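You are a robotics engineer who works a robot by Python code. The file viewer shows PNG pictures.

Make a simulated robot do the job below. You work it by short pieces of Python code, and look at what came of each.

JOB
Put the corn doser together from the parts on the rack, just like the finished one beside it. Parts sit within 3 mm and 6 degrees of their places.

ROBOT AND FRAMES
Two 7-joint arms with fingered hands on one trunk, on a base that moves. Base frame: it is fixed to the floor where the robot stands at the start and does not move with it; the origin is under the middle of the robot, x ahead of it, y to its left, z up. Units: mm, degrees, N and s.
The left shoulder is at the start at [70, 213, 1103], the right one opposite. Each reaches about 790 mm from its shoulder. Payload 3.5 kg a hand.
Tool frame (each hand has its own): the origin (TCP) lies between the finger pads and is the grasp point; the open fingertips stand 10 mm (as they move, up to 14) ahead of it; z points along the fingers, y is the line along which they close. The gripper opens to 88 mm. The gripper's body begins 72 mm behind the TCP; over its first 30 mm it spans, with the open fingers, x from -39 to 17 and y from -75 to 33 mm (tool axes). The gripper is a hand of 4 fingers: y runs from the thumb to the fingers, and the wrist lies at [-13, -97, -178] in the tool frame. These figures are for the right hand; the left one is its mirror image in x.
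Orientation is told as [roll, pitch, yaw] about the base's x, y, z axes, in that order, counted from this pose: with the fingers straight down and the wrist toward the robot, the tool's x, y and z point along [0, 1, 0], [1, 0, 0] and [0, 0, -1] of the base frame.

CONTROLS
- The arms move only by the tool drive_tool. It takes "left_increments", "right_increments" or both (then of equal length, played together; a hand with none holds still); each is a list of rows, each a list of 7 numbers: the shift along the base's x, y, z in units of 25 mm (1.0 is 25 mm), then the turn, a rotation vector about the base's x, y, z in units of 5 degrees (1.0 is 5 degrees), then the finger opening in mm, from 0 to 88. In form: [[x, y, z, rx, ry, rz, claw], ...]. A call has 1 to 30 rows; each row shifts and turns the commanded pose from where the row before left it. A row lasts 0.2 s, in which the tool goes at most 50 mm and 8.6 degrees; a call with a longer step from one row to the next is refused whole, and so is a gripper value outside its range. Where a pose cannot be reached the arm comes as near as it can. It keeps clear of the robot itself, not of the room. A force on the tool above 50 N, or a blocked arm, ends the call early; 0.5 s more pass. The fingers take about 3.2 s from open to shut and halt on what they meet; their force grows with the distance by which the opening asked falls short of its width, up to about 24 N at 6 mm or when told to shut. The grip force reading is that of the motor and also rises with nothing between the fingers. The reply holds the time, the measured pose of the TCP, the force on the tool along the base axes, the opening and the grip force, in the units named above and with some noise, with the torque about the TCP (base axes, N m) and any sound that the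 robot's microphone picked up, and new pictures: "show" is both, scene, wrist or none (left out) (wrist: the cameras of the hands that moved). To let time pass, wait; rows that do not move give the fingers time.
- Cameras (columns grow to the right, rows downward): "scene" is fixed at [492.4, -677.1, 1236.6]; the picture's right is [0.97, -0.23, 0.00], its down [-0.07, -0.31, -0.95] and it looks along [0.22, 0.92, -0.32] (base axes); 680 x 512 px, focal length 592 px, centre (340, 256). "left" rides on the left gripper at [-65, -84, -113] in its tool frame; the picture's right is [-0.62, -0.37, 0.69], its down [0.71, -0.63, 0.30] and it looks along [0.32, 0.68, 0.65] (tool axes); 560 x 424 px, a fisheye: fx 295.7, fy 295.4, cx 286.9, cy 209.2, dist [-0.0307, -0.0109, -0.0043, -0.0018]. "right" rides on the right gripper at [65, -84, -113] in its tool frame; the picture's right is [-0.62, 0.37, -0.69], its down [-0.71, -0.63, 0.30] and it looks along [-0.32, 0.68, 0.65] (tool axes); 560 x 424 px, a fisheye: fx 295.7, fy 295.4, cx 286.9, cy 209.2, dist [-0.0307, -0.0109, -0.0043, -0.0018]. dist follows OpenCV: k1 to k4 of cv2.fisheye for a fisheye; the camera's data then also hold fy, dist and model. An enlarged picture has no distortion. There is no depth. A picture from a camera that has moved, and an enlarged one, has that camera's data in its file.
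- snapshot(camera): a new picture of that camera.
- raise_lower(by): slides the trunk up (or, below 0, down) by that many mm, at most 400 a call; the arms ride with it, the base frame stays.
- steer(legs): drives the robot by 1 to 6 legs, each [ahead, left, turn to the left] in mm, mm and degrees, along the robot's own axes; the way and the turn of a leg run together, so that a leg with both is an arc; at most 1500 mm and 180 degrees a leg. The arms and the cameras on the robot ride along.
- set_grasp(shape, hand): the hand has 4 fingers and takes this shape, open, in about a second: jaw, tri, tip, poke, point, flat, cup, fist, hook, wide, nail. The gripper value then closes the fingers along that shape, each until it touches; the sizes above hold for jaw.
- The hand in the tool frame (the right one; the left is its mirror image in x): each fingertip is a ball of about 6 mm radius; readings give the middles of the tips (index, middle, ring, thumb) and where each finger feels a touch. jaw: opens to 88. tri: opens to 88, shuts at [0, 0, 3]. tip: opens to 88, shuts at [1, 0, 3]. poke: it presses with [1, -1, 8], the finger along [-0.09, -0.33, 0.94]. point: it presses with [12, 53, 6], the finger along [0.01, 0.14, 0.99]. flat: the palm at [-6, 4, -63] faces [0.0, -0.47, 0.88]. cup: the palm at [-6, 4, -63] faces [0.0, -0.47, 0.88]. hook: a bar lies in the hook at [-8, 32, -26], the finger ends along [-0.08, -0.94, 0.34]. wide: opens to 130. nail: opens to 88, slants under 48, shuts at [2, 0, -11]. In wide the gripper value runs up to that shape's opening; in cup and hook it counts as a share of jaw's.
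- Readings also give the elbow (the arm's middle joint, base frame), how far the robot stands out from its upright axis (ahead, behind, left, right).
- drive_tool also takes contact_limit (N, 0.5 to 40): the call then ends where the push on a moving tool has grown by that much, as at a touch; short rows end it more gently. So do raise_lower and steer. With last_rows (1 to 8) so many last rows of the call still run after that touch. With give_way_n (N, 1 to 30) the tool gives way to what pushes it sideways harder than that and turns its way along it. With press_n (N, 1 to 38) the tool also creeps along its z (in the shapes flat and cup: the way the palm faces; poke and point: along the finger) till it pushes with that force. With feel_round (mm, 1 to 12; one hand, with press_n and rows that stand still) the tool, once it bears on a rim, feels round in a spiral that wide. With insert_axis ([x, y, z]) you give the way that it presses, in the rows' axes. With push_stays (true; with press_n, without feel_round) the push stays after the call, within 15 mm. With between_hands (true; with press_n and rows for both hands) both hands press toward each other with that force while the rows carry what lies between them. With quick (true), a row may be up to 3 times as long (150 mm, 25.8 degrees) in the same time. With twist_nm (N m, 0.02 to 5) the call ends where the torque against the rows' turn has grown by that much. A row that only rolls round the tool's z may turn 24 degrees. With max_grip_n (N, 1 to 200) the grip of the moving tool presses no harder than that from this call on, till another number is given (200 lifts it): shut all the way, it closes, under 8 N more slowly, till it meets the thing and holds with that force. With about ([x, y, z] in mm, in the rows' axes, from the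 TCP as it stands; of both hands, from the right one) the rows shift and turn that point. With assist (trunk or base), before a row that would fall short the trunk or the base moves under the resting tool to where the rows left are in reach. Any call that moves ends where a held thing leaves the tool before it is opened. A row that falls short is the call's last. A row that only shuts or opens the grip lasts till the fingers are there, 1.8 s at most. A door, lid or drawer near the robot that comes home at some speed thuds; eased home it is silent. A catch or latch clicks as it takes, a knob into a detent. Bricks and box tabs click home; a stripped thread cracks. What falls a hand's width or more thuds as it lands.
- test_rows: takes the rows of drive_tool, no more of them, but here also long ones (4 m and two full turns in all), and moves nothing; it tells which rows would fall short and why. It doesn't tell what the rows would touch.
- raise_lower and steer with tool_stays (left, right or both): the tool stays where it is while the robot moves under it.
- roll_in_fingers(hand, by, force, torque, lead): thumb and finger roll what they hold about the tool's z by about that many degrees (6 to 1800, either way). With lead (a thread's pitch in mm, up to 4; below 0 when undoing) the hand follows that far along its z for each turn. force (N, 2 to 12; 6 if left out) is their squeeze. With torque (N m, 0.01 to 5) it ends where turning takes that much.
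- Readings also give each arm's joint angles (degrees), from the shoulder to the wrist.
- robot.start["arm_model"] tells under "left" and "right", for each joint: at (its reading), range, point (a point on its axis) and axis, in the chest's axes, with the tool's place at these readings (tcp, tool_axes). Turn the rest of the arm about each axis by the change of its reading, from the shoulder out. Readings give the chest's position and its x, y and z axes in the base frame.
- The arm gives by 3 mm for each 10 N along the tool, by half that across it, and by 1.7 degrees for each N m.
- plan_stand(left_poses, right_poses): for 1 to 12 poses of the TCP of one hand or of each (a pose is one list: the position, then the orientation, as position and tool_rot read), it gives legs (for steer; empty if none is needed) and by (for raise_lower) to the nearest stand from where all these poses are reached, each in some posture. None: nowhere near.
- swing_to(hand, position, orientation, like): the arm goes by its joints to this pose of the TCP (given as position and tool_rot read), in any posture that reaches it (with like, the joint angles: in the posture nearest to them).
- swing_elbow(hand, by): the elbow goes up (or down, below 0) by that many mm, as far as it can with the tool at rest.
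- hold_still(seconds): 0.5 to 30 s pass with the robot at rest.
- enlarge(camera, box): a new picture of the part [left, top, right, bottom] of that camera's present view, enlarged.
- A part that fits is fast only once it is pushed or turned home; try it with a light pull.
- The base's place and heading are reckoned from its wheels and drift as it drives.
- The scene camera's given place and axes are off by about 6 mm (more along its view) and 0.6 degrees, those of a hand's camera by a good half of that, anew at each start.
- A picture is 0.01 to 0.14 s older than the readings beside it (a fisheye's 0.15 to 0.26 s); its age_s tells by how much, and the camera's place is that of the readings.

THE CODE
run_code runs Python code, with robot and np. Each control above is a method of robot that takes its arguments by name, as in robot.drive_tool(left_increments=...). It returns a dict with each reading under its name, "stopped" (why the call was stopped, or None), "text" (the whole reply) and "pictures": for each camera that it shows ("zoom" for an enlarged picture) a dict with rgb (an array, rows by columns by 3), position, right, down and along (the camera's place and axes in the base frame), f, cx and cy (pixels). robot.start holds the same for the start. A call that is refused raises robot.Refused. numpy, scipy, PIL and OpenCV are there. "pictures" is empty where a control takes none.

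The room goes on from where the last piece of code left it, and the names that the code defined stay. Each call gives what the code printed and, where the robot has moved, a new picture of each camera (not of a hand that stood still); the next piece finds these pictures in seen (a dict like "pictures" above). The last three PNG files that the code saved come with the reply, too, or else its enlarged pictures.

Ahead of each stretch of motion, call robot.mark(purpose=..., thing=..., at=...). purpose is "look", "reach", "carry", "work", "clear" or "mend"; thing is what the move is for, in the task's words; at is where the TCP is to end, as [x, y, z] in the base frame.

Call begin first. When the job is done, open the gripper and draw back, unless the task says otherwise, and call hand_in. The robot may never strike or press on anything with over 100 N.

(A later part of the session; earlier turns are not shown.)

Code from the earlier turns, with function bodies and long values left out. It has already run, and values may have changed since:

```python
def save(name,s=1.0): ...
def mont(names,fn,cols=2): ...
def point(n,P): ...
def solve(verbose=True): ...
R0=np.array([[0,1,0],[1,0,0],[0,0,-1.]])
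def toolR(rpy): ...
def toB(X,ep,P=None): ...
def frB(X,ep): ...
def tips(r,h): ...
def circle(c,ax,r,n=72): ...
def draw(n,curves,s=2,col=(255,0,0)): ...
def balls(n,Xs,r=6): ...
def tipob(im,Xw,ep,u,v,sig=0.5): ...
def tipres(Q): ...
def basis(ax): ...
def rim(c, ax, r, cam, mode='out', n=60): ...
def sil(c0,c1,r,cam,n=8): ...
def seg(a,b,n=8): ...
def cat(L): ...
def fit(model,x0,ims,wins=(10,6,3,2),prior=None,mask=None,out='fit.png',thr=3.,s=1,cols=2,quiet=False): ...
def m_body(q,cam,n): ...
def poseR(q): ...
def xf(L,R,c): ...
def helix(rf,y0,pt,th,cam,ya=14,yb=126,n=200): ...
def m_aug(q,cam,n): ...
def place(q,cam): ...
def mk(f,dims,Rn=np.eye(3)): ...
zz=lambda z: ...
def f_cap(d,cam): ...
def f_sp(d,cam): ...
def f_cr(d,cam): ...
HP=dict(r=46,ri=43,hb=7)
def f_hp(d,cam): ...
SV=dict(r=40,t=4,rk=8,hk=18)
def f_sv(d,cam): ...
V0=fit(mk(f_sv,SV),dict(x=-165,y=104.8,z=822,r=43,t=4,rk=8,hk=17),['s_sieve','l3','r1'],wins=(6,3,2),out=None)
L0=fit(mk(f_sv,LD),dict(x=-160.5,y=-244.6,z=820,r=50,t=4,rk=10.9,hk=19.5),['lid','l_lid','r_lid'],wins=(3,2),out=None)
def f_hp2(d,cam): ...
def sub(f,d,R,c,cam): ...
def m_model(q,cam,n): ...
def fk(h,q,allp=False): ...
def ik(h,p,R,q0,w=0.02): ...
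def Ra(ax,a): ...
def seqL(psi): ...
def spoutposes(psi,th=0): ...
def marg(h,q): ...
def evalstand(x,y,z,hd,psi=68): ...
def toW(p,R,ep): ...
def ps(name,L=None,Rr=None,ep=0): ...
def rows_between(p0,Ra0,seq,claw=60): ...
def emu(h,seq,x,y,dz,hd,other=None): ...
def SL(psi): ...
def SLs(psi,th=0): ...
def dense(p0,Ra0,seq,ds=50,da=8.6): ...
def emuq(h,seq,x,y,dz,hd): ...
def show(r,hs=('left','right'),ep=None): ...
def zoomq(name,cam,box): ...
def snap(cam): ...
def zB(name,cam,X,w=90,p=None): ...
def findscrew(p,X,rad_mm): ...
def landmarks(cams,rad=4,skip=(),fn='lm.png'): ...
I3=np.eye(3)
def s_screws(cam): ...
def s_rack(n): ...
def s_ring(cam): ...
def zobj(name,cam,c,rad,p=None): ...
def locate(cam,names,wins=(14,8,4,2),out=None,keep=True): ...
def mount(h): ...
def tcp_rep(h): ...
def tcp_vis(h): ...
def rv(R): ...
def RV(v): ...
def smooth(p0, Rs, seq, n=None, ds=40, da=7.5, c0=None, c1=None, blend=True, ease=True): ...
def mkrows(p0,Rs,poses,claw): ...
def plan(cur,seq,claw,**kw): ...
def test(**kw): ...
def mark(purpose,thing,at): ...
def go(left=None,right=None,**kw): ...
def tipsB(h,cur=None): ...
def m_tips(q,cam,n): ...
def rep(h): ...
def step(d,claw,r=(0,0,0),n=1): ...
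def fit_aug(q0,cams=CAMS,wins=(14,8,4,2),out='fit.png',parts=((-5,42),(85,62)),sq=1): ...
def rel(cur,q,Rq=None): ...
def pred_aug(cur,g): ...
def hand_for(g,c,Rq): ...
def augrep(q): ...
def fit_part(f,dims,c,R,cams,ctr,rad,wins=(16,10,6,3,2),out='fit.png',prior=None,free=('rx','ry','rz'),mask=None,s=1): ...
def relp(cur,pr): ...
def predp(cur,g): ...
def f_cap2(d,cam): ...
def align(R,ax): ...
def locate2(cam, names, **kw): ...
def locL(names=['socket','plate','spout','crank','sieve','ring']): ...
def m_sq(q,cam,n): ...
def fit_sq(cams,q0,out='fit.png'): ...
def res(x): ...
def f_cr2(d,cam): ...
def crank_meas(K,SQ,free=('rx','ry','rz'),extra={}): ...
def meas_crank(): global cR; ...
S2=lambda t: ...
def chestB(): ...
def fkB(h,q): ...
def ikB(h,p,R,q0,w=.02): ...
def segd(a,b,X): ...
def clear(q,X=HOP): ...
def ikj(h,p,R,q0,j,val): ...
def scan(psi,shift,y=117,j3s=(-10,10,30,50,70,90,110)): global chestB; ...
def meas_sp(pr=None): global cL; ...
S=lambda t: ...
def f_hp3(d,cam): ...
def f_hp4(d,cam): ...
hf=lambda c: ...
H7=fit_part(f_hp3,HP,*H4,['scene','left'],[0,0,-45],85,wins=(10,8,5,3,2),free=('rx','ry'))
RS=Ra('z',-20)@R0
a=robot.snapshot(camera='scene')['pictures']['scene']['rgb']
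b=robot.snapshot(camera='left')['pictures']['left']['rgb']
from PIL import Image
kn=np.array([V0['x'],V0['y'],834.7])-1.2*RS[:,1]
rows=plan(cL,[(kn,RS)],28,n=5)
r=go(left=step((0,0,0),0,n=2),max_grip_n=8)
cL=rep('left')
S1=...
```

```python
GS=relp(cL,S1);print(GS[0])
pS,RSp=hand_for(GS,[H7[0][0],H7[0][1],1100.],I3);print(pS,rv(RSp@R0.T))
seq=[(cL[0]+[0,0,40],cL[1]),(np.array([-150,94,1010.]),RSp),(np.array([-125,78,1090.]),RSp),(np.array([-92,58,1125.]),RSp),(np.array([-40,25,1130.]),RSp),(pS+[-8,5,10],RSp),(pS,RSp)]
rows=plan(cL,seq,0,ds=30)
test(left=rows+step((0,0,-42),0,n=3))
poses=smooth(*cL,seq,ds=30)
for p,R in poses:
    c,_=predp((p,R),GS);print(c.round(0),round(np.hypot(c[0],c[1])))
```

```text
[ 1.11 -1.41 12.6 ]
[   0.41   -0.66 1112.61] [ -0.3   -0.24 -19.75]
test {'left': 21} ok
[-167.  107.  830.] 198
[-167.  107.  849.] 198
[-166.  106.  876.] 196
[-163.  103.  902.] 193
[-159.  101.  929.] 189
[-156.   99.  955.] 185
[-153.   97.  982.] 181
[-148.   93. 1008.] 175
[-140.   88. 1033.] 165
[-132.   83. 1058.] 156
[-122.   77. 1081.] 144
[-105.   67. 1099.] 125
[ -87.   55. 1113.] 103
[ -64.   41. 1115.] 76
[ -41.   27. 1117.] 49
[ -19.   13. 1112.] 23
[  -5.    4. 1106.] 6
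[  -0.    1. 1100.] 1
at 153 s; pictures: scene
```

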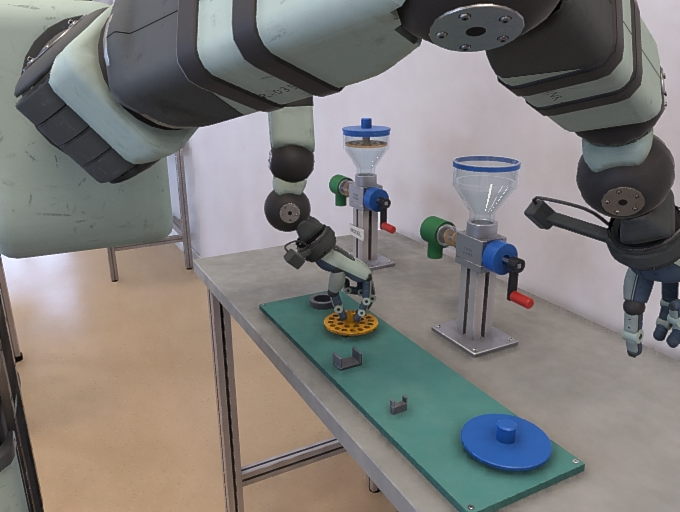

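```python
mark('carry','sieve',pS+[0,0,-40])
r=go(left=rows)
TOP=['sock2','plate','spouton','capon','crankon','lid']
locate2('left',TOP,out='loc.png');cL=rep('left')
S2=fit_part(f_sv,SV,*predp(cL,GS),['scene','left'],np.zeros(3),56,wins=(12,8,5,3,2),free=('rx','ry'),out='fit.png');print(S2[0],predp(cL,GS)[0])
```

```text
t 156.8 stopped: None
  left B [   3.51   -1.29 1110.9 ] rot [ -0.61   0.   -19.74] F [ 0.39 -0.1   0.4 ] M [ 0.02  0.01 -0.01] w 11.4 g 8.0 q [143 -11  24  84  10 -21   0]
    tips [[-7.2, 6.6, 2.6], [6.8, 10.2, 2.7], [21.6, -3.4, -54.9], [-0.2, -13.1, 2.3]]
  extra {'left_touch': [[-5.1, 4.9, 3.2], [5.2, 6.2, 3.1], None, [0.1, -9.7, 1.3]], "left joints allow a turn about the tool's z of": [80.0, -10.0]}
  chest [327.4, 10.5, 1204.0] base [323.6, 9.5, 12.0]
x=0.93(0.19) y=-2.34(0.19) z=-0.03(0.12) a=0.09(0.04) b=-0.31(0.04) c=0.03(0.02) med 0.44
left63 station corr (cam axes) [-0.18  0.43 -0.94 -0.19  0.11 -0.  ] in B [-0.76  0.4   0.6 ] [0.07 0.19 0.09]
left rep [   3.41   -1.17 1111.22] [ -0.62   0.07 -19.83] vis [   2.25   -0.49 1111.55] [ -0.59   0.27 -19.73]
x=1.24(0.06) y=0.74(0.06) z=1099.49(0.06) rx=-0.10(0.10) ry=-0.07(0.10) med 0.45
   axis [ 0.48  0.29 57.3 ] x-axis [57.3   0.01 -0.48]
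[   1.24    0.74 1099.49] [   1.22    0.92 1098.94]
at 157 s; pictures: scene, left, loc.png, fit.png
```

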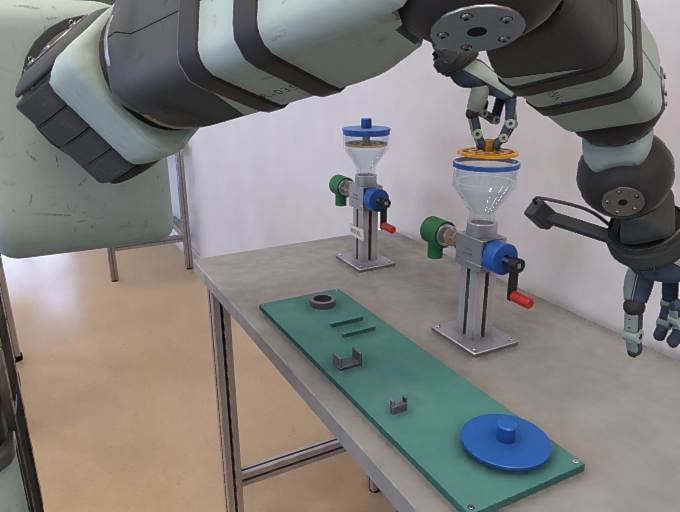

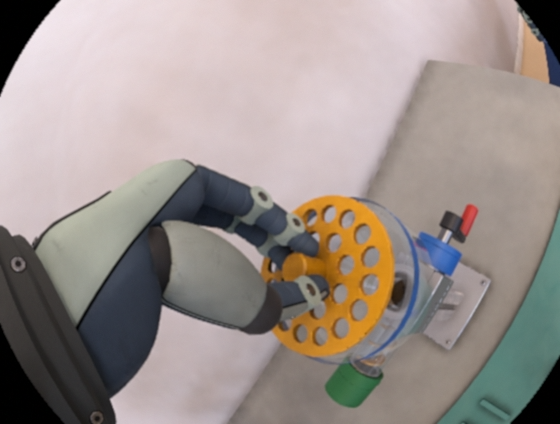

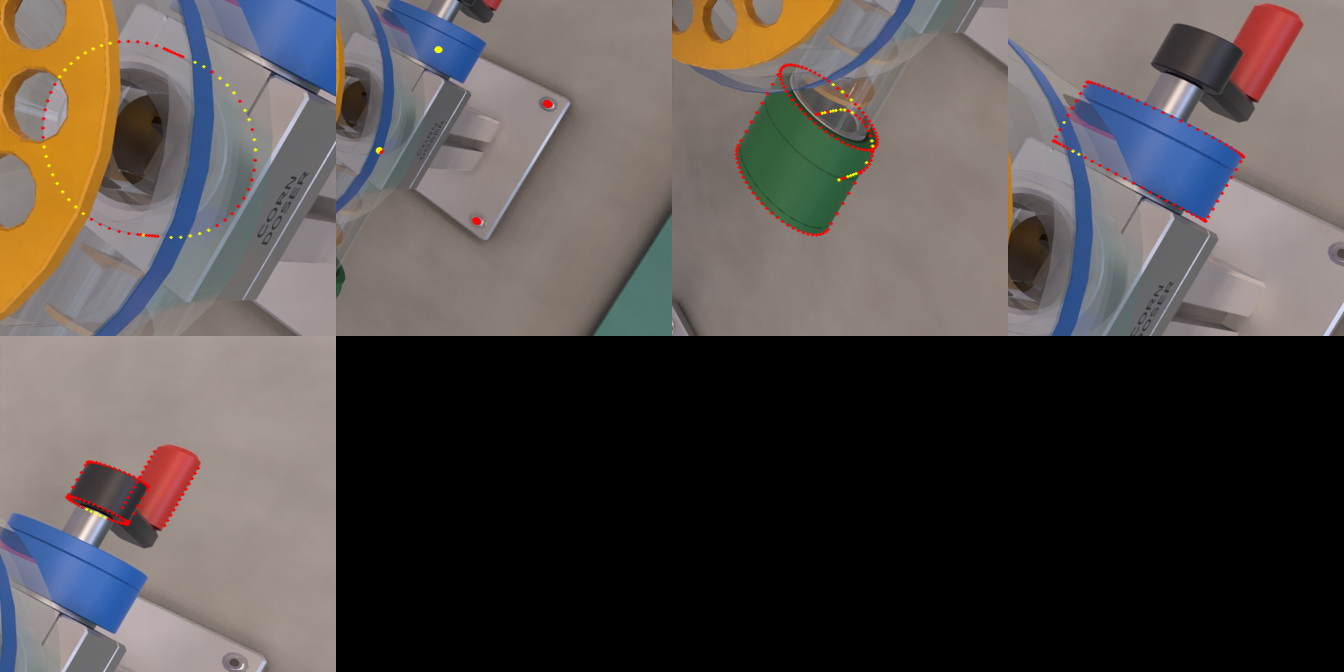

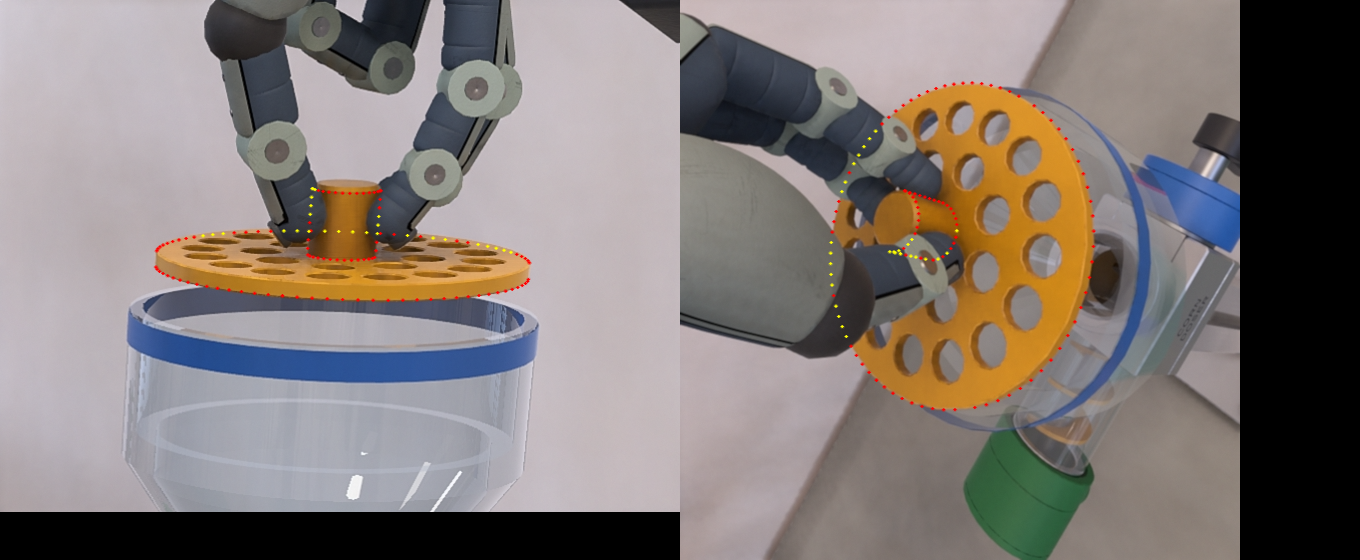

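```python
TOP=['plate','spouton','capon','crankon','sFL','sFR']
locate2('left',TOP,out='loc.png');cL=rep('left')
S2=fit_part(f_sv,SV,*S2,['scene','left'],np.zeros(3),56,wins=(8,5,3,2),free=('rx','ry'),out='fit.png')
H8=fit_part(f_hp3,HP,*H7,['scene','left'],np.array([0,0,-5.]),58,wins=(8,5,3,2),free=('rx','ry'),prior=dict(rx=.3,ry=.3),out='fith.png');print(S2[0],H8[0])
```

```text
x=0.33(0.21) y=-0.39(0.23) z=-0.01(0.12) a=0.07(0.04) b=0.06(0.04) c=0.01(0.02) med 0.45
left63 station corr (cam axes) [-0.17  0.89 -1.17 -0.11  0.08 -0.05] in B [-1.09  0.79  0.61] [-0.01  0.12  0.08]
left rep [   3.41   -1.17 1111.22] [ -0.62   0.07 -19.83] vis [   2.04   -0.26 1111.62] [ -0.65   0.19 -19.74]
x=1.18(0.06) y=0.96(0.06) z=1099.60(0.04) rx=0.28(0.08) ry=-0.33(0.09) med 0.39
   axis [ 0.15  0.01 57.3 ] x-axis [57.3   0.02 -0.15]
x=-0.66(0.05) y=0.73(0.06) z=1084.93(0.03) rx=-0.00(0.05) ry=-0.04(0.05) med 0.28
   axis [ 0.04  0.03 57.3 ] x-axis [57.3   0.03 -0.04]
[   1.18    0.96 1099.6 ] [  -0.66    0.73 1084.93]
at 157 s; pictures: loc.png, fit.png, fith.png
```

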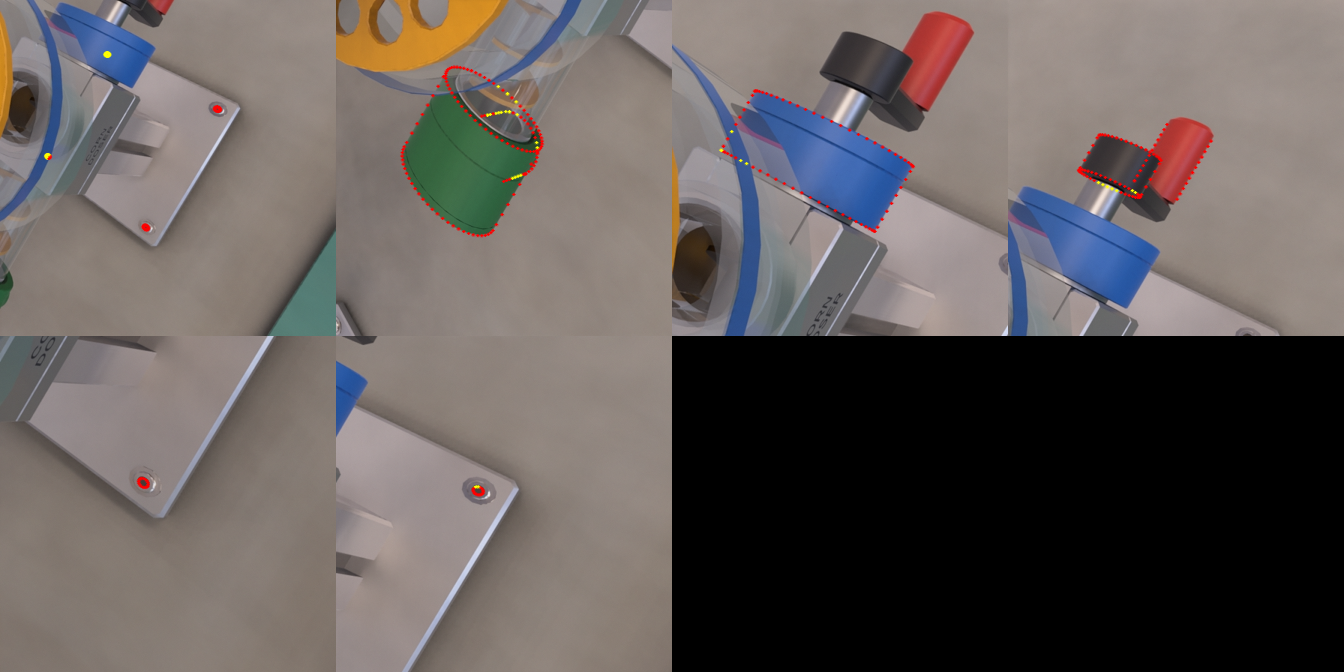

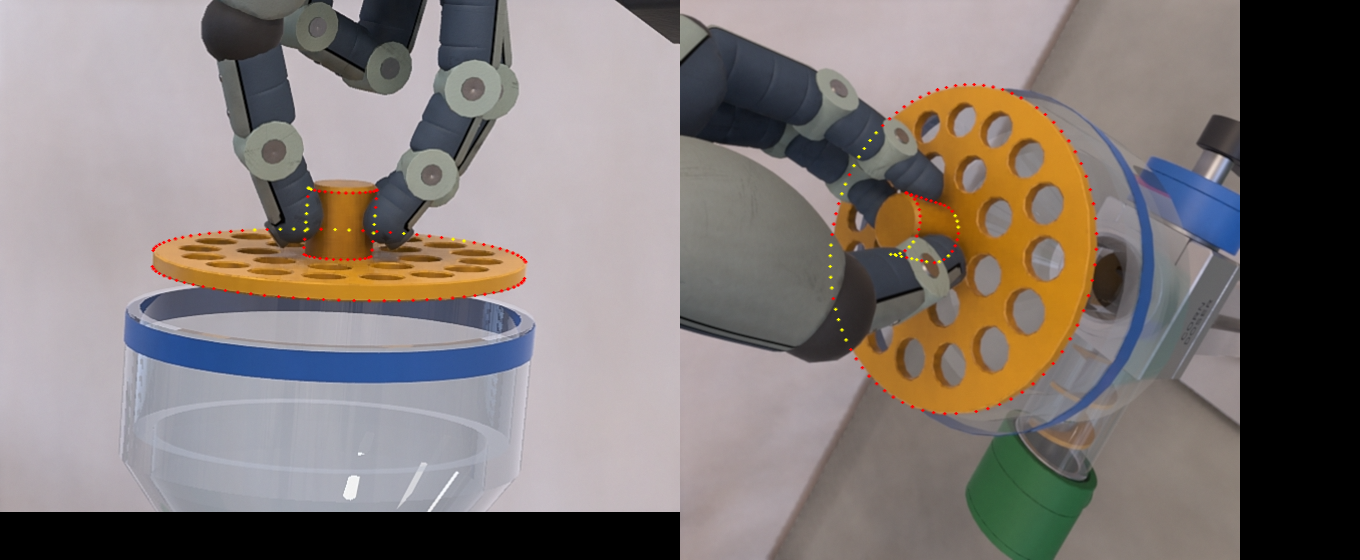

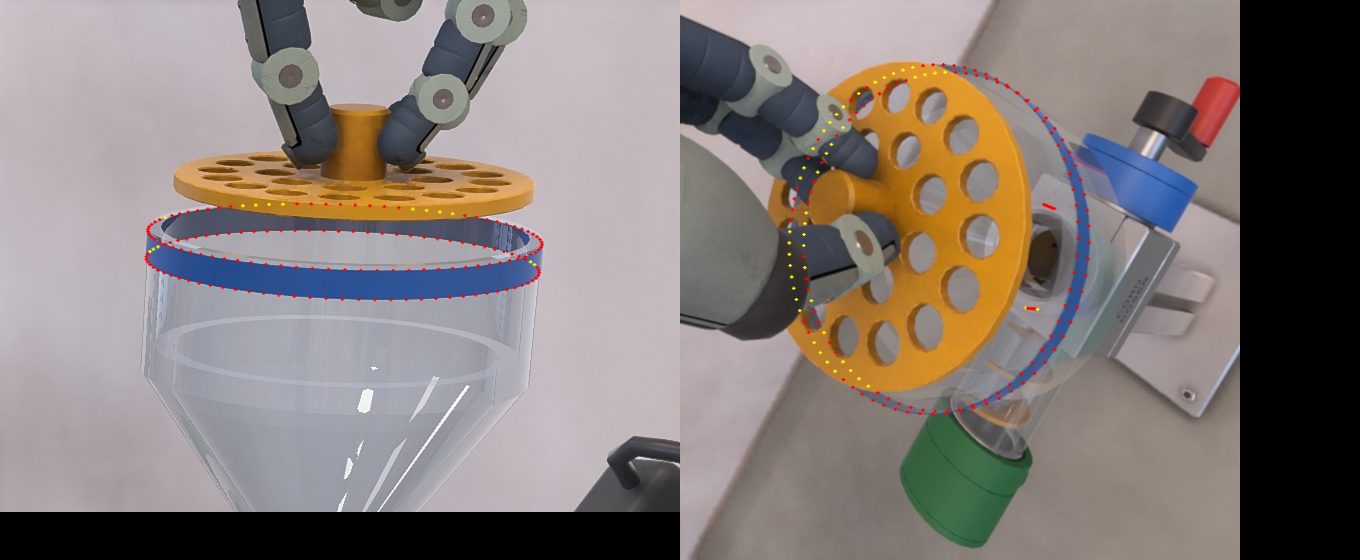

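```python
GS=relp(cL,S2)
r=go(left=step((-1.6,-.2,-6.5),0,n=3),contact_limit=3)
locate2('left',TOP,out='loc.png');cL=rep('left')
S3=fit_part(f_sv,SV,*predp(cL,GS),['scene','left'],np.zeros(3),56,wins=(8,5,3,2),free=('rx','ry'),out='fit.png');print(S3[0],predp(cL,GS)[0])
```

```text
t 158.1 stopped: None
  left B [   0.01   -1.61 1104.7 ] rot [ -0.61   0.   -19.74] F [-0.35 -0.53  0.  ] M [0.01 0.01 0.01] w 11.4 g 7.2 q [143 -11  24  85  10 -20   0]
    tips [[-7.2, 6.6, 2.6], [6.8, 10.2, 2.7], [21.6, -3.4, -54.9], [-0.2, -13.1, 2.3]]
  extra {'left_touch': [[-5.3, 3.8, 3.6], [5.1, 6.3, 2.7], None, [0.2, -9.3, 1.6]], "left joints allow a turn about the tool's z of": [80.0, -10.0]}
  chest [327.5, 10.5, 1204.0] base [323.6, 9.5, 12.0]
x=-0.86(0.24) y=0.29(0.24) z=-0.24(0.13) a=-0.05(0.04) b=0.01(0.05) c=0.04(0.03) med 0.48
left64 station corr (cam axes) [-0.68  0.25 -0.7  -0.11  0.07  0.01] in B [-0.24  0.49  0.84] [0.04 0.12 0.05]
left rep [   1.08   -0.53 1104.15] [ -0.69  -0.04 -19.79] vis [   0.6     0.12 1104.83] [ -0.66   0.09 -19.74]
x=-0.10(0.05) y=1.46(0.05) z=1092.46(0.03) rx=0.21(0.06) ry=-0.21(0.06) med 0.25
   axis [-0.17 -0.17 57.3 ] x-axis [57.3   0.02  0.17]
[  -0.1     1.46 1092.46] [  -0.24    1.33 1092.81]
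at 158 s; pictures: scene, left, loc.png, fit.png
```

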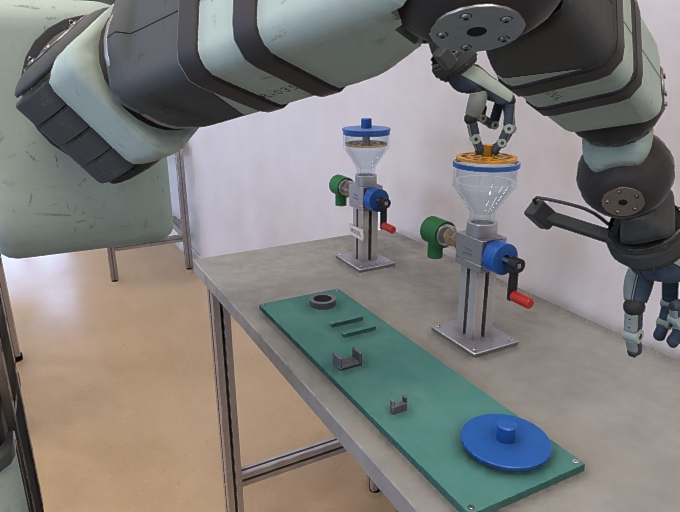

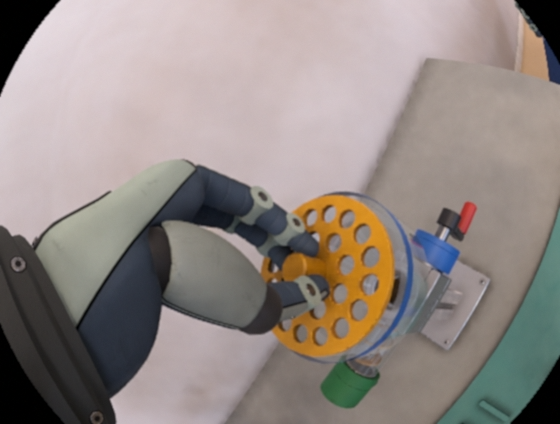

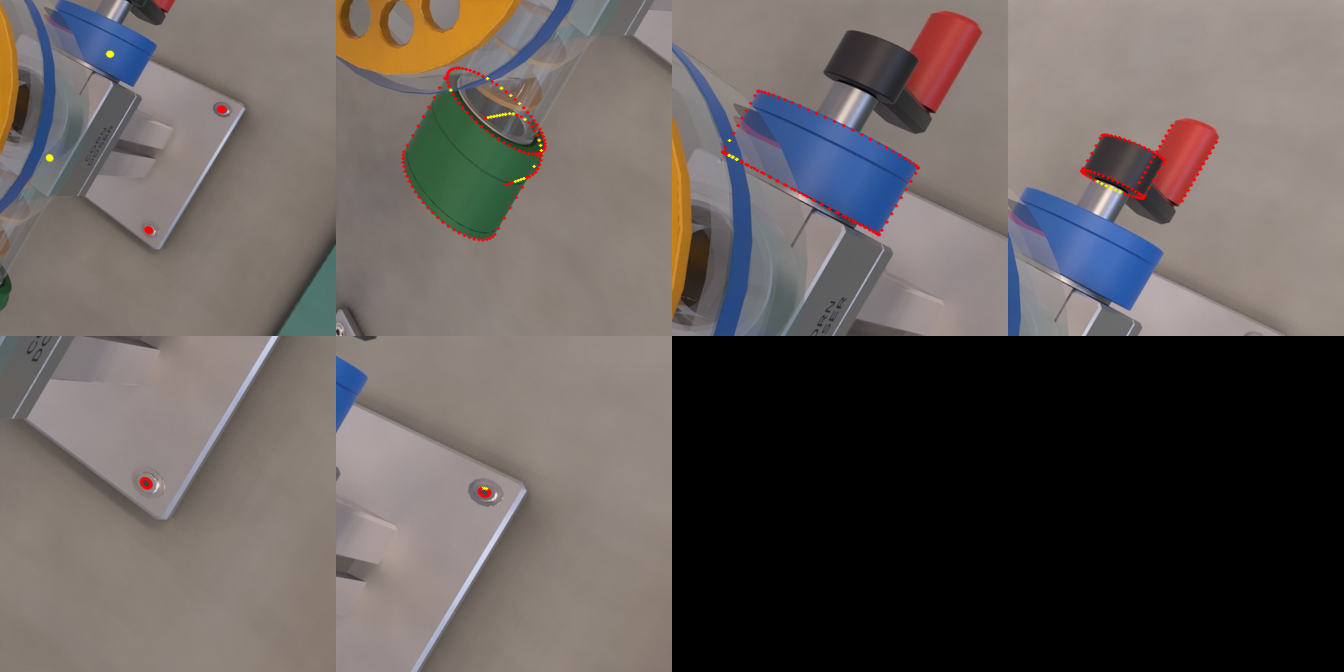

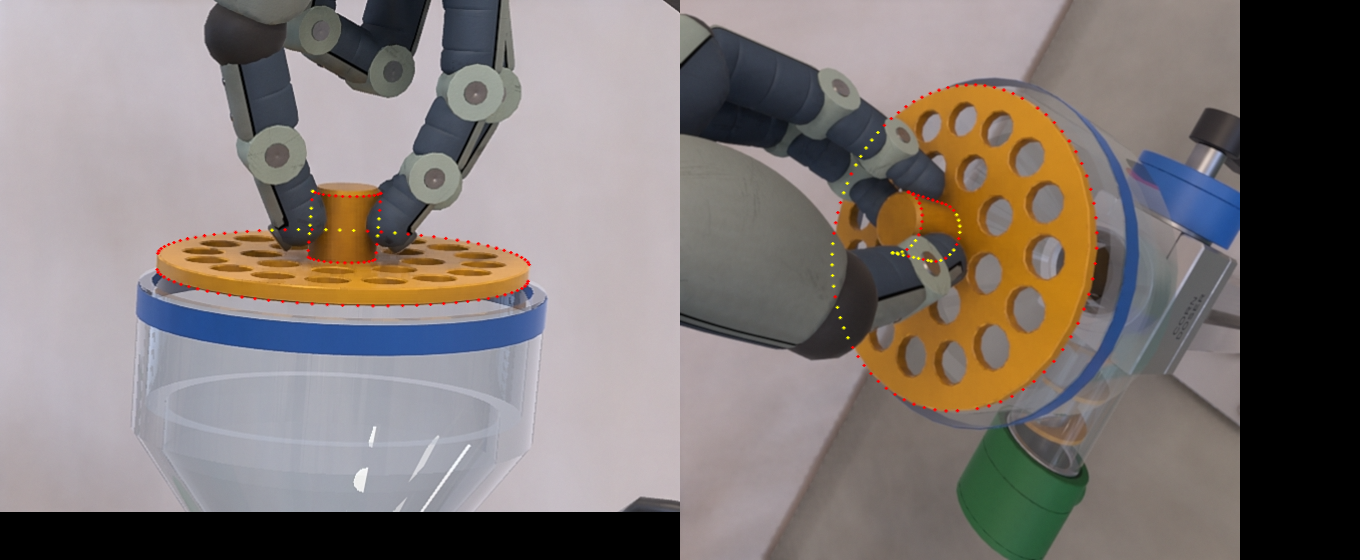

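```python
GS=relp(cL,S3)
rows=step((-.5,-.6,-1.2),0)+step((0,0,-6),0,n=2)+step((0,0,-20),0,n=4)+step((0,0,-6.6),0,n=3)
r=go(left=rows,contact_limit=2.5)
locate2('left',TOP,out='loc.png');cL=rep('left')
S4=fit_part(f_sv,SV,*predp(cL,GS),['scene','left'],np.array([0,0,8.]),58,wins=(8,5,3,2),free=('rx','ry'),out='fit.png');print(S4[0],predp(cL,GS)[0])
```

```text
t 160.4 stopped: None
  left B [   0.85   -0.38 1072.  ] rot [ -0.63  -0.09 -19.74] F [-1.15  0.72  1.4 ] M [0.02 0.01 0.01] w 11.8 g 7.7 q [140 -12  23  86  10 -15   0]
    tips [[-7.2, 6.6, 2.6], [6.8, 10.2, 2.7], [21.6, -3.4, -54.9], [-0.2, -13.1, 2.3]]
  extra {'left_touch': [[-5.0, 4.7, 2.6], [4.9, 6.6, 3.6], None, [0.1, -8.7, 1.8]], "left joints allow a turn about the tool's z of": [90.0, -10.0]}
  chest [327.4, 10.5, 1204.0] base [323.6, 9.5, 12.0]
x=0.19(0.19) y=-0.48(0.19) z=-0.90(0.10) a=0.15(0.04) b=0.15(0.04) c=-0.04(0.02) med 0.40
left65 station corr (cam axes) [-1.41  0.47 -1.4   0.02 -0.02 -0.14] in B [-0.43  0.98  1.74] [-0.1  -0.03  0.09]
left rep [   0.35   -1.13 1071.51] [ -0.6    0.21 -19.85] vis [  -0.06   -0.21 1073.26] [ -0.7    0.16 -19.76]
x=-0.44(0.07) y=1.35(0.06) z=1059.85(0.04) rx=0.02(0.08) ry=-0.17(0.07) med 0.26
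   axis [-0.25 -0.17 57.3 ] x-axis [57.3  -0.    0.25]
[  -0.44    1.35 1059.85] [  -0.77    1.13 1060.89]
at 160 s; pictures: scene, left, loc.png, fit.png
```

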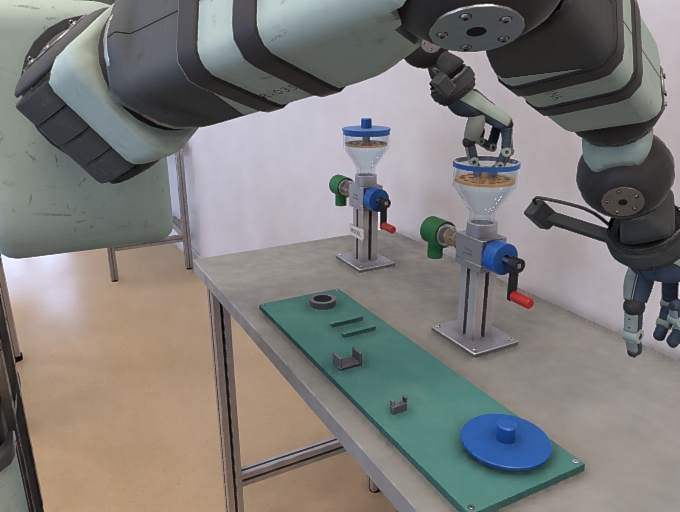

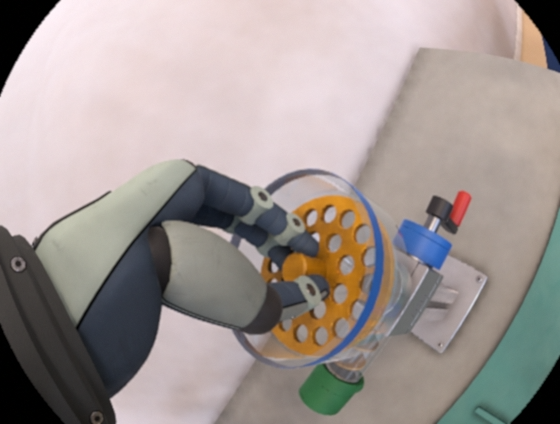

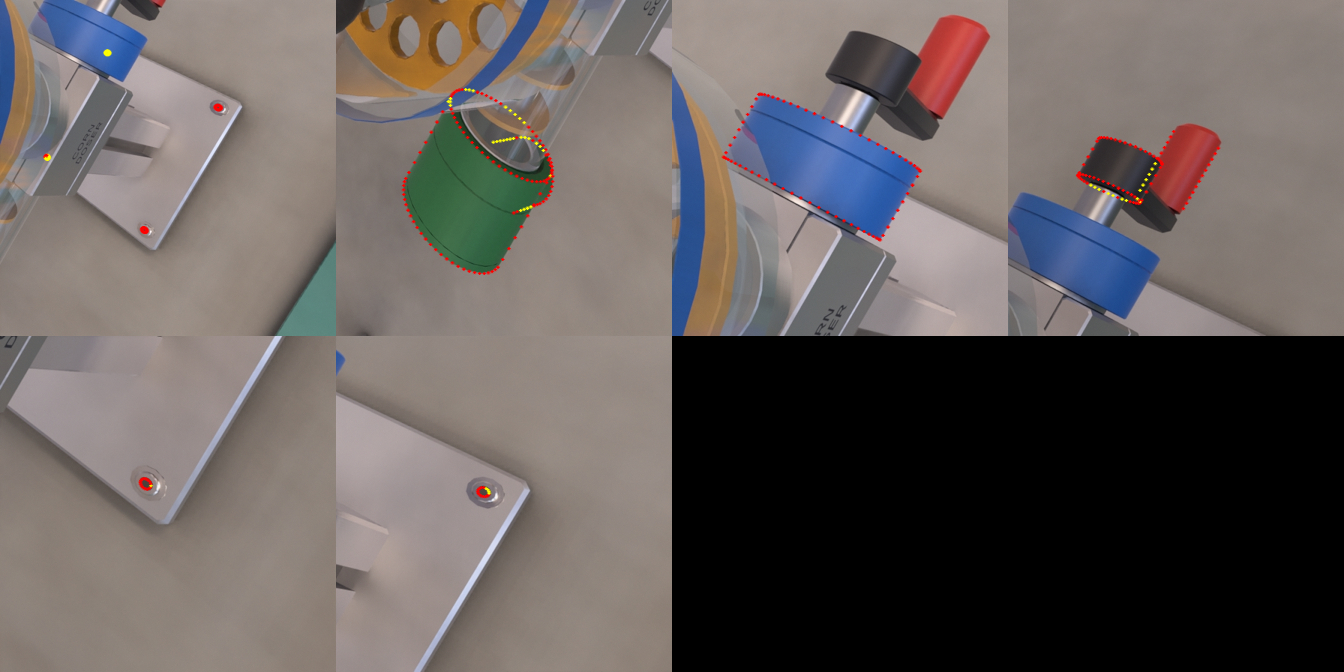

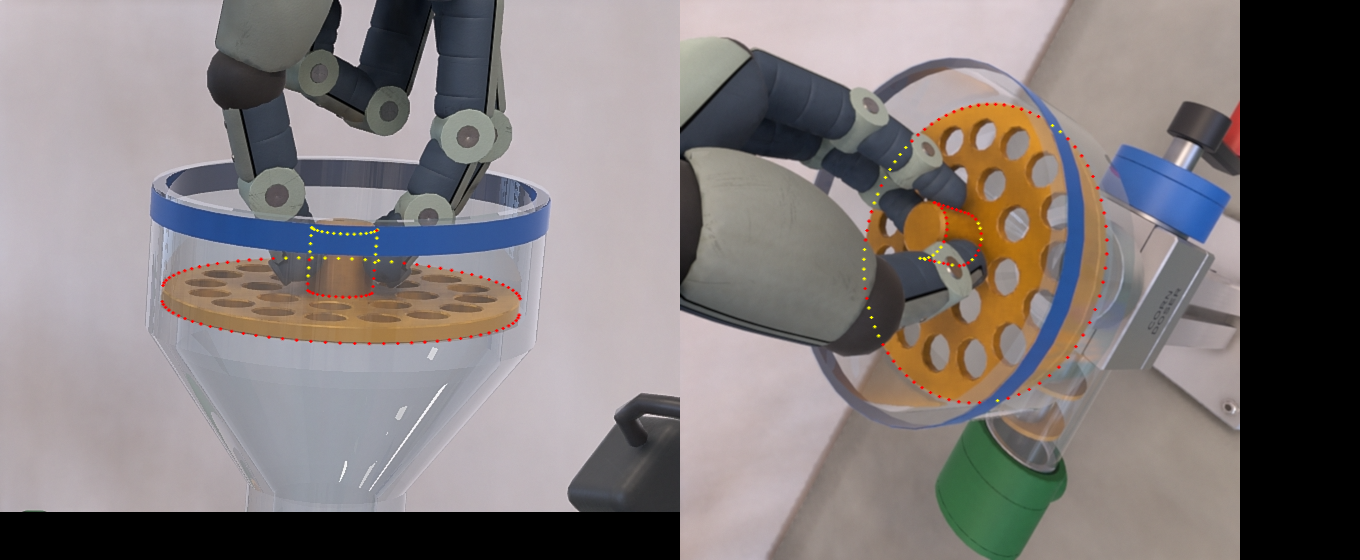

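```python
locate2('right',['lid','rBR','rFR','plate','crankon','capon'],out='loc.png');cR=rep('right');save('cur_right')
RL_=Ra('z',20)@R0
kl=np.array([L0['x'],L0['y'],833.])
upL=cL[0]+[0,0,48]
rowsR=plan(cR,[(kl+[10,-12,62],RL_),(kl+[0,0,28],RL_)],36,n=9)
test(right=rowsR+step((0,0,-28),36))
big=plan(cR,[(kl+[0,0,28],RL_)],36,n=3,ease=False)+step((0,0,-28),36)+plan((kl,RL_),[(kl+[0,0,40],RL_),(np.array([-140,-200,1020.]),RL_),(np.array([-95,-130,1115.]),RL_),(np.array([-40,-55,1140.]),RL_),(np.array([0,0,1125.]),RL_)],0,ds=30)+step((0,0,-28),0,n=2)
test(right=big)
```

```text
x=0.72(0.75) y=-1.84(0.45) z=-0.32(0.31) a=0.27(0.09) b=0.29(0.16) c=-0.32(0.03) med 0.30
right65 station corr (cam axes) [ 0.37  0.48 -0.96 -0.01  0.19 -0.16] in B [-0.83 -0.26  0.73] [-0.23 -0.08  0.04]
right rep [ -77.74 -339.83  967.2 ] [ 0.16 -0.27  0.27] vis [ -78.38 -340.52  968.31] [-0.07 -0.34  0.31]
test {'right': 10} ok
test {'right': 26} {'right hand would fall short': 'row 23, 24, 25, 26 (row 23: the arm would meet the other arm; short by 19.0 mm and 0.0 degrees; the last pose is in reach with the trunk moved by -150.0 mm; with assist the robot looks for a place from which the rows are in reach)'}
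at 160 s; pictures: scene, loc.png, cur_right.png
```

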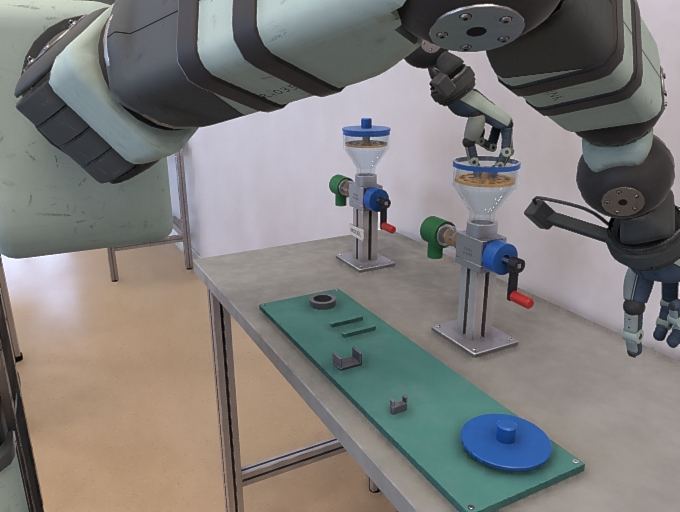

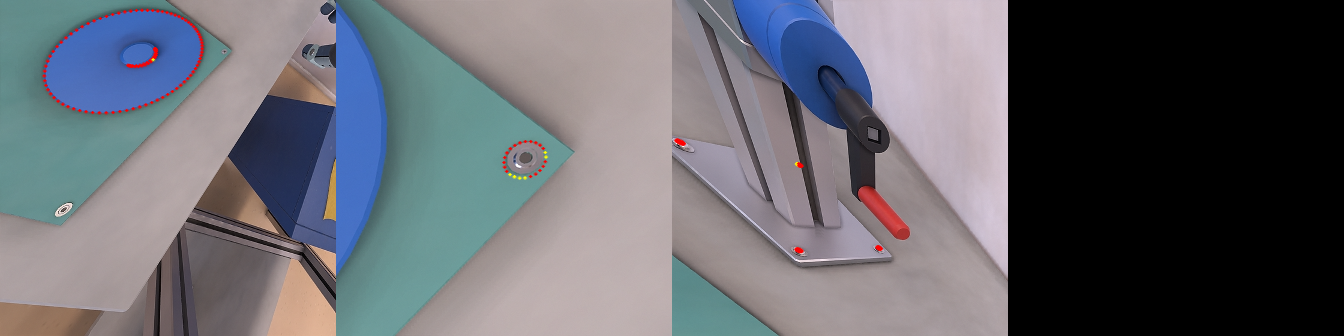

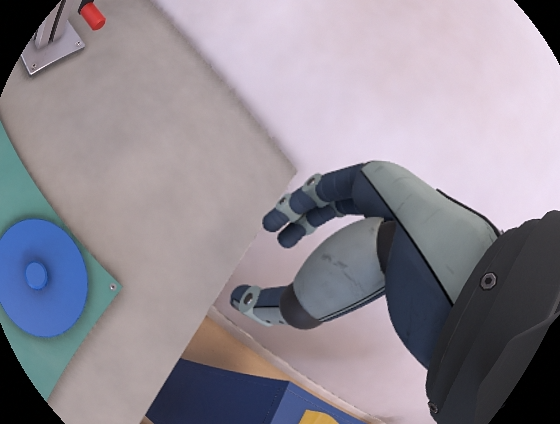

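```python
parkL=np.array([-135,195,1110.])
l1=step((0,0,0),24)+plan(cL,[(upL,cL[1])],24,n=4)
l2=plan((upL,cL[1]),[(upL+[-30,42,8],cL[1]),(parkL,RS)],24,n=9)
test(left=l1+l2)
ll=plan(cL,[(upL,cL[1]),(parkL,RS)],24,n=4,ease=False);ll=ll+step((0,0,0),24,n=len(big)-4)
test(left=ll,right=big)
print(np.round(l1,2),np.round(l2,2),np.round(rowsR,2))
```

```text
test {'left': 14} ok
test {'left': 26, 'right': 26} ok
[[ 0.    0.    0.    0.    0.    0.   24.  ]
 [ 0.    0.    0.29 -0.    0.   -0.   24.  ]
 [ 0.    0.    0.67  0.    0.    0.   24.  ]
 [ 0.    0.    0.67  0.    0.    0.   24.  ]
 [ 0.    0.    0.29  0.    0.    0.   24.  ]] [[-0.31  0.26  0.06 -0.    0.   -0.   24.  ]
 [-0.73  0.6   0.15  0.    0.    0.   24.  ]
 [-1.03  0.87  0.04  0.01 -0.   -0.   24.  ]
 [-1.03  0.89 -0.14  0.03 -0.   -0.01 24.  ]
 [-1.03  0.89 -0.14  0.03 -0.   -0.01 24.  ]
 [-1.03  0.89 -0.14  0.03 -0.   -0.01 24.  ]
 [-1.03  0.89 -0.14  0.03 -0.   -0.01 24.  ]
 [-0.72  0.62 -0.1   0.02 -0.   -0.01 24.  ]
 [-0.31  0.27 -0.04  0.01 -0.   -0.   24.  ]] [[-0.2   0.14 -0.16 -0.    0.    0.22 36.  ]
 [-0.47  0.32 -0.38 -0.    0.01  0.5  36.  ]
 [-0.67  0.46 -0.54 -0.    0.01  0.72 36.  ]
 [-0.67  0.46 -0.54 -0.    0.01  0.72 36.  ]
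 [-0.67  0.46 -0.54 -0.    0.01  0.72 36.  ]
 [-0.67  0.46 -0.54 -0.    0.01  0.72 36.  ]
 [-0.49  0.34 -0.72 -0.    0.01  0.33 36.  ]
 [-0.23  0.16 -0.62  0.    0.    0.   36.  ]
 [-0.1   0.07 -0.27  0.    0.    0.   36.  ]]
at 160 s; pictures: scene
```

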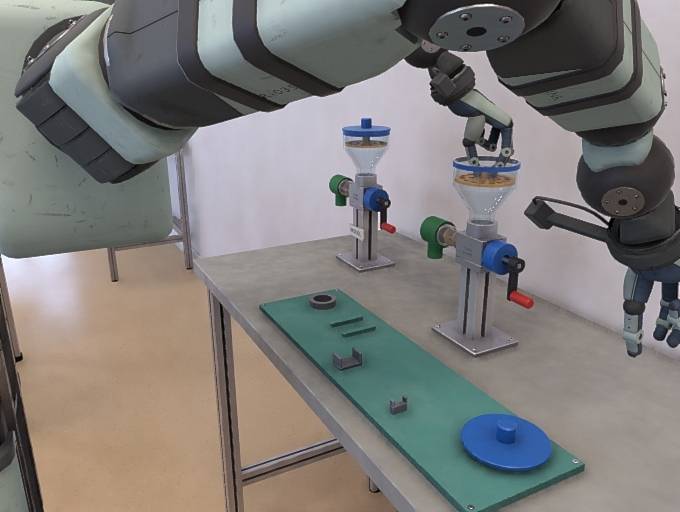

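```python
mark('clear','sieve',upL)
r=go(left=l1)
locate2('left',TOP,out='loc.png');cL=rep('left')
S5=fit_part(f_sv,SV,*S4,['scene','left'],np.array([0,0,8.]),58,wins=(8,5,3,2),free=('rx','ry'),out='fit.png');print(S5[0])
H9=fit_part(f_hp3,HP,*H8,['scene','left'],np.array([0,0,-5.]),58,wins=(8,5,3,2),free=('rx','ry'),prior=dict(rx=.5,ry=.5),out='fith.png');print(H9[0])
```

```text
t 162.5 stopped: None
  left B [  -1.43   -0.4  1119.5 ] rot [ -0.61   0.   -19.74] F [0.4  1.13 1.  ] M [ 0.02 -0.01 -0.01] w 25.5 g 0.1 q [144 -10  24  84  10 -22   0]
    tips [[-8.7, 18.2, 3.2], [6.5, 18.3, 2.9], [21.1, -7.2, -46.1], [0.5, -19.3, 1.4]]
  extra {"left joints allow a turn about the tool's z of": [80.0, -10.0]}
  chest [327.3, 10.5, 1204.0] base [323.6, 9.5, 12.0]
x=-0.48(0.23) y=0.44(0.23) z=5.49(0.12) a=-0.02(0.04) b=0.00(0.04) c=-0.03(0.02) med 0.46
left66 station corr (cam axes) [ 2.29  1.62  2.54 -0.01 -0.04 -0.14] in B [ 0.06  0.53 -3.75] [-0.08 -0.03  0.11]
left rep [  -0.33    0.13 1119.04] [ -0.58   0.09 -19.85] vis [  -0.27    0.7  1115.3 ] [ -0.66   0.04 -19.74]
x=-0.51(0.05) y=0.51(0.05) z=1059.96(0.04) rx=0.08(0.07) ry=0.10(0.07) med 0.24
   axis [-0.16 -0.25 57.3 ] x-axis [57.3  -0.    0.16]
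[  -0.51    0.51 1059.96]
x=-0.75(0.05) y=0.72(0.05) z=1084.93(0.03) rx=0.01(0.04) ry=0.02(0.04) med 0.26
   axis [ 0.07  0.02 57.3 ] x-axis [57.3   0.03 -0.07]
[  -0.75    0.72 1084.93]
at 163 s; pictures: scene, left, loc.png, fit.png, fith.png
```

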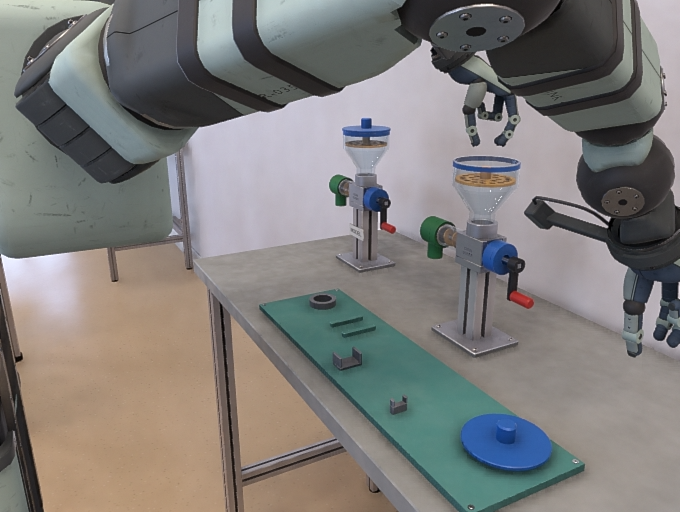

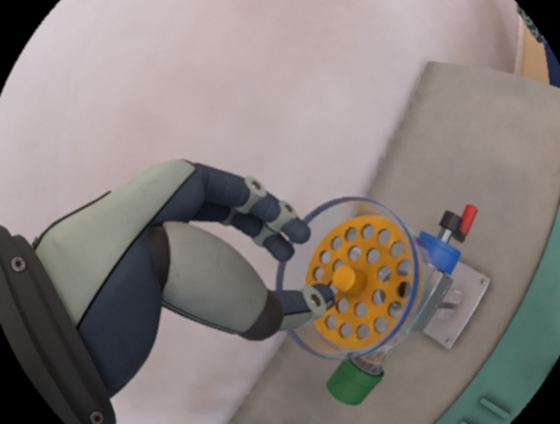

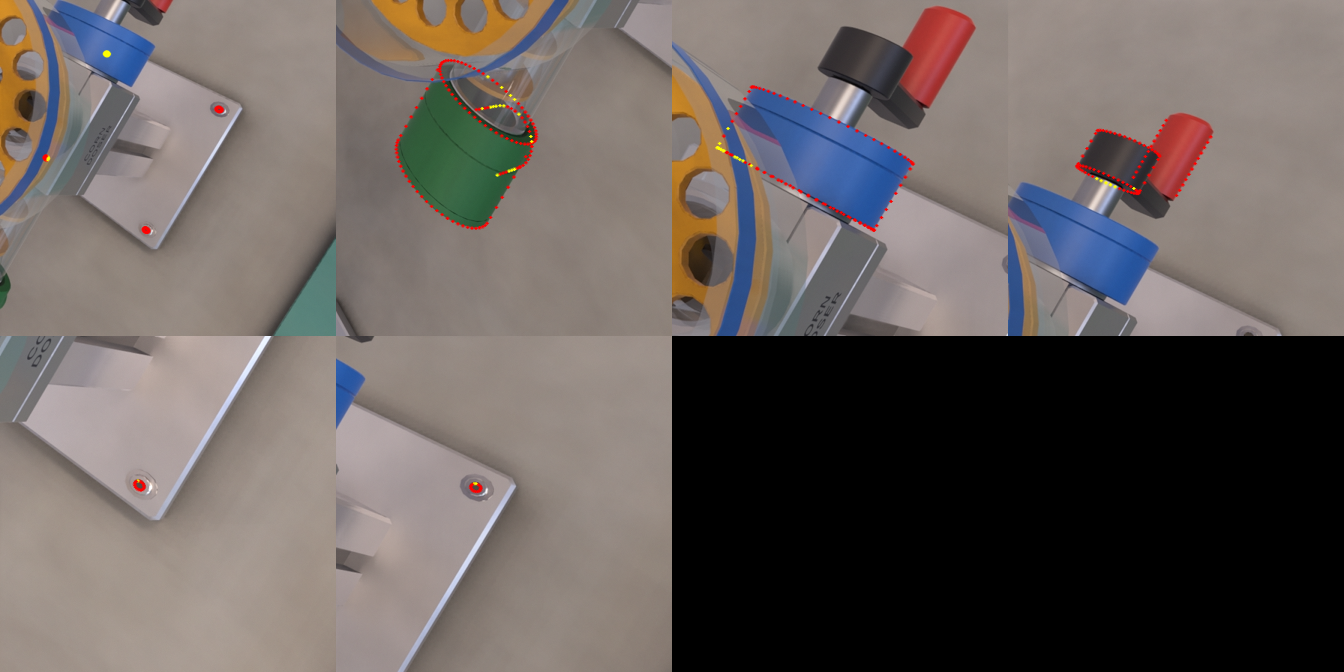

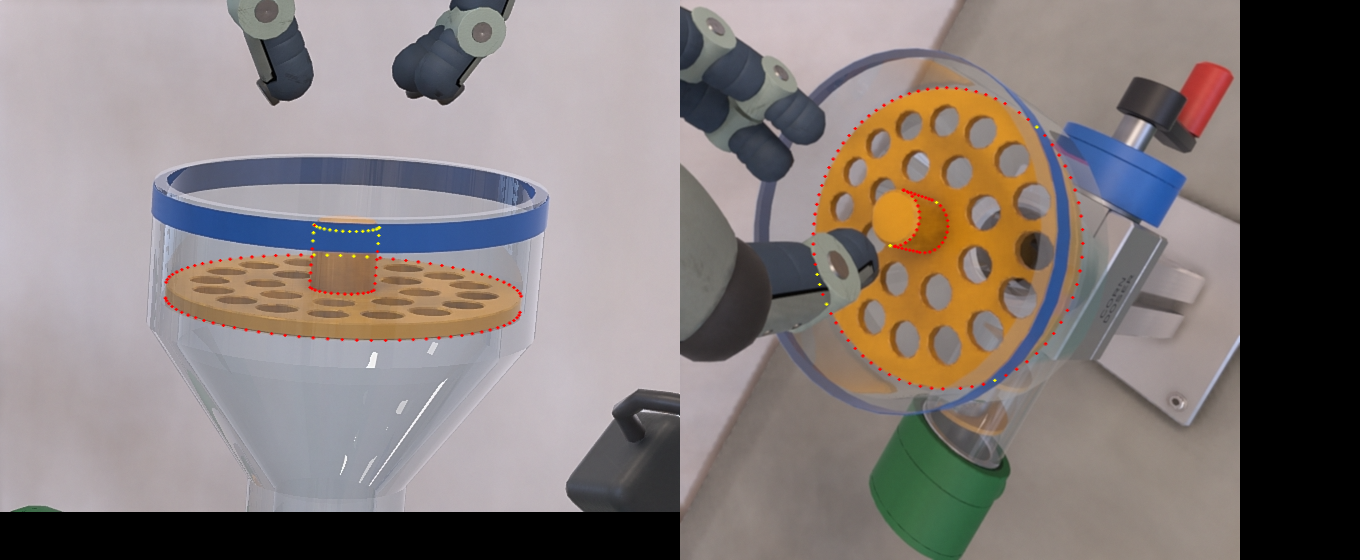

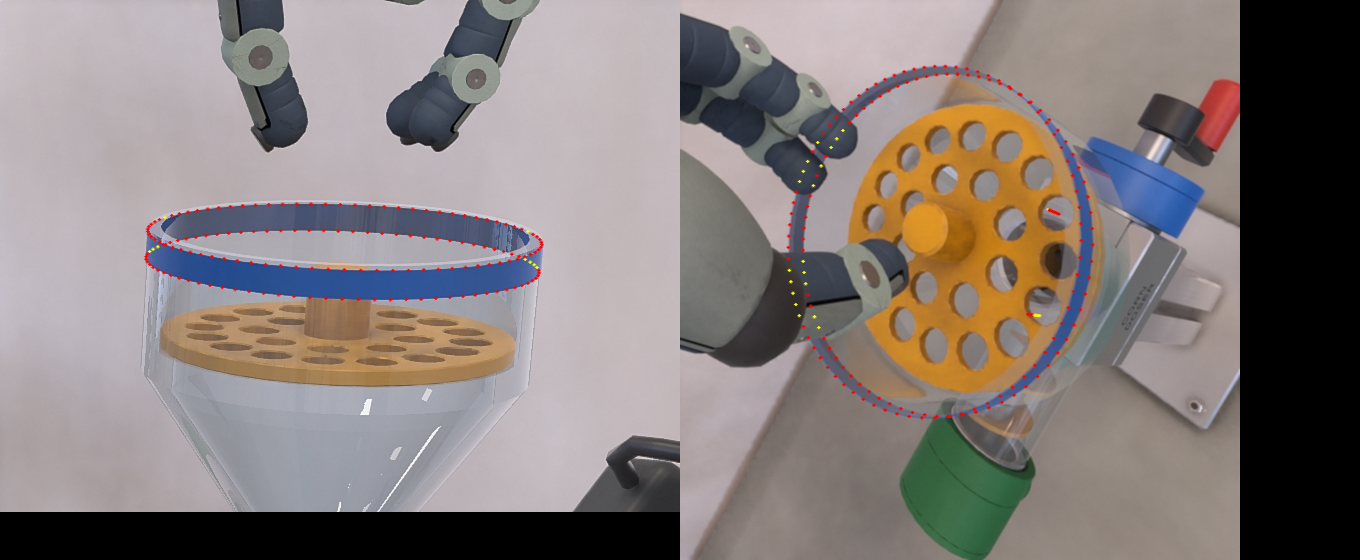

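```python
zoomq('cmpM','scene',[300,105,430,275]);zoomq('cmpO','scene',[400,140,565,356]);zoomq('cmpR','scene',[250,270,600,511])
mont(['cmpM','cmpO'],'cmp.png');save('cmpR')
```

```text
at 163 s; pictures: cmp.png, cmpR.png
```

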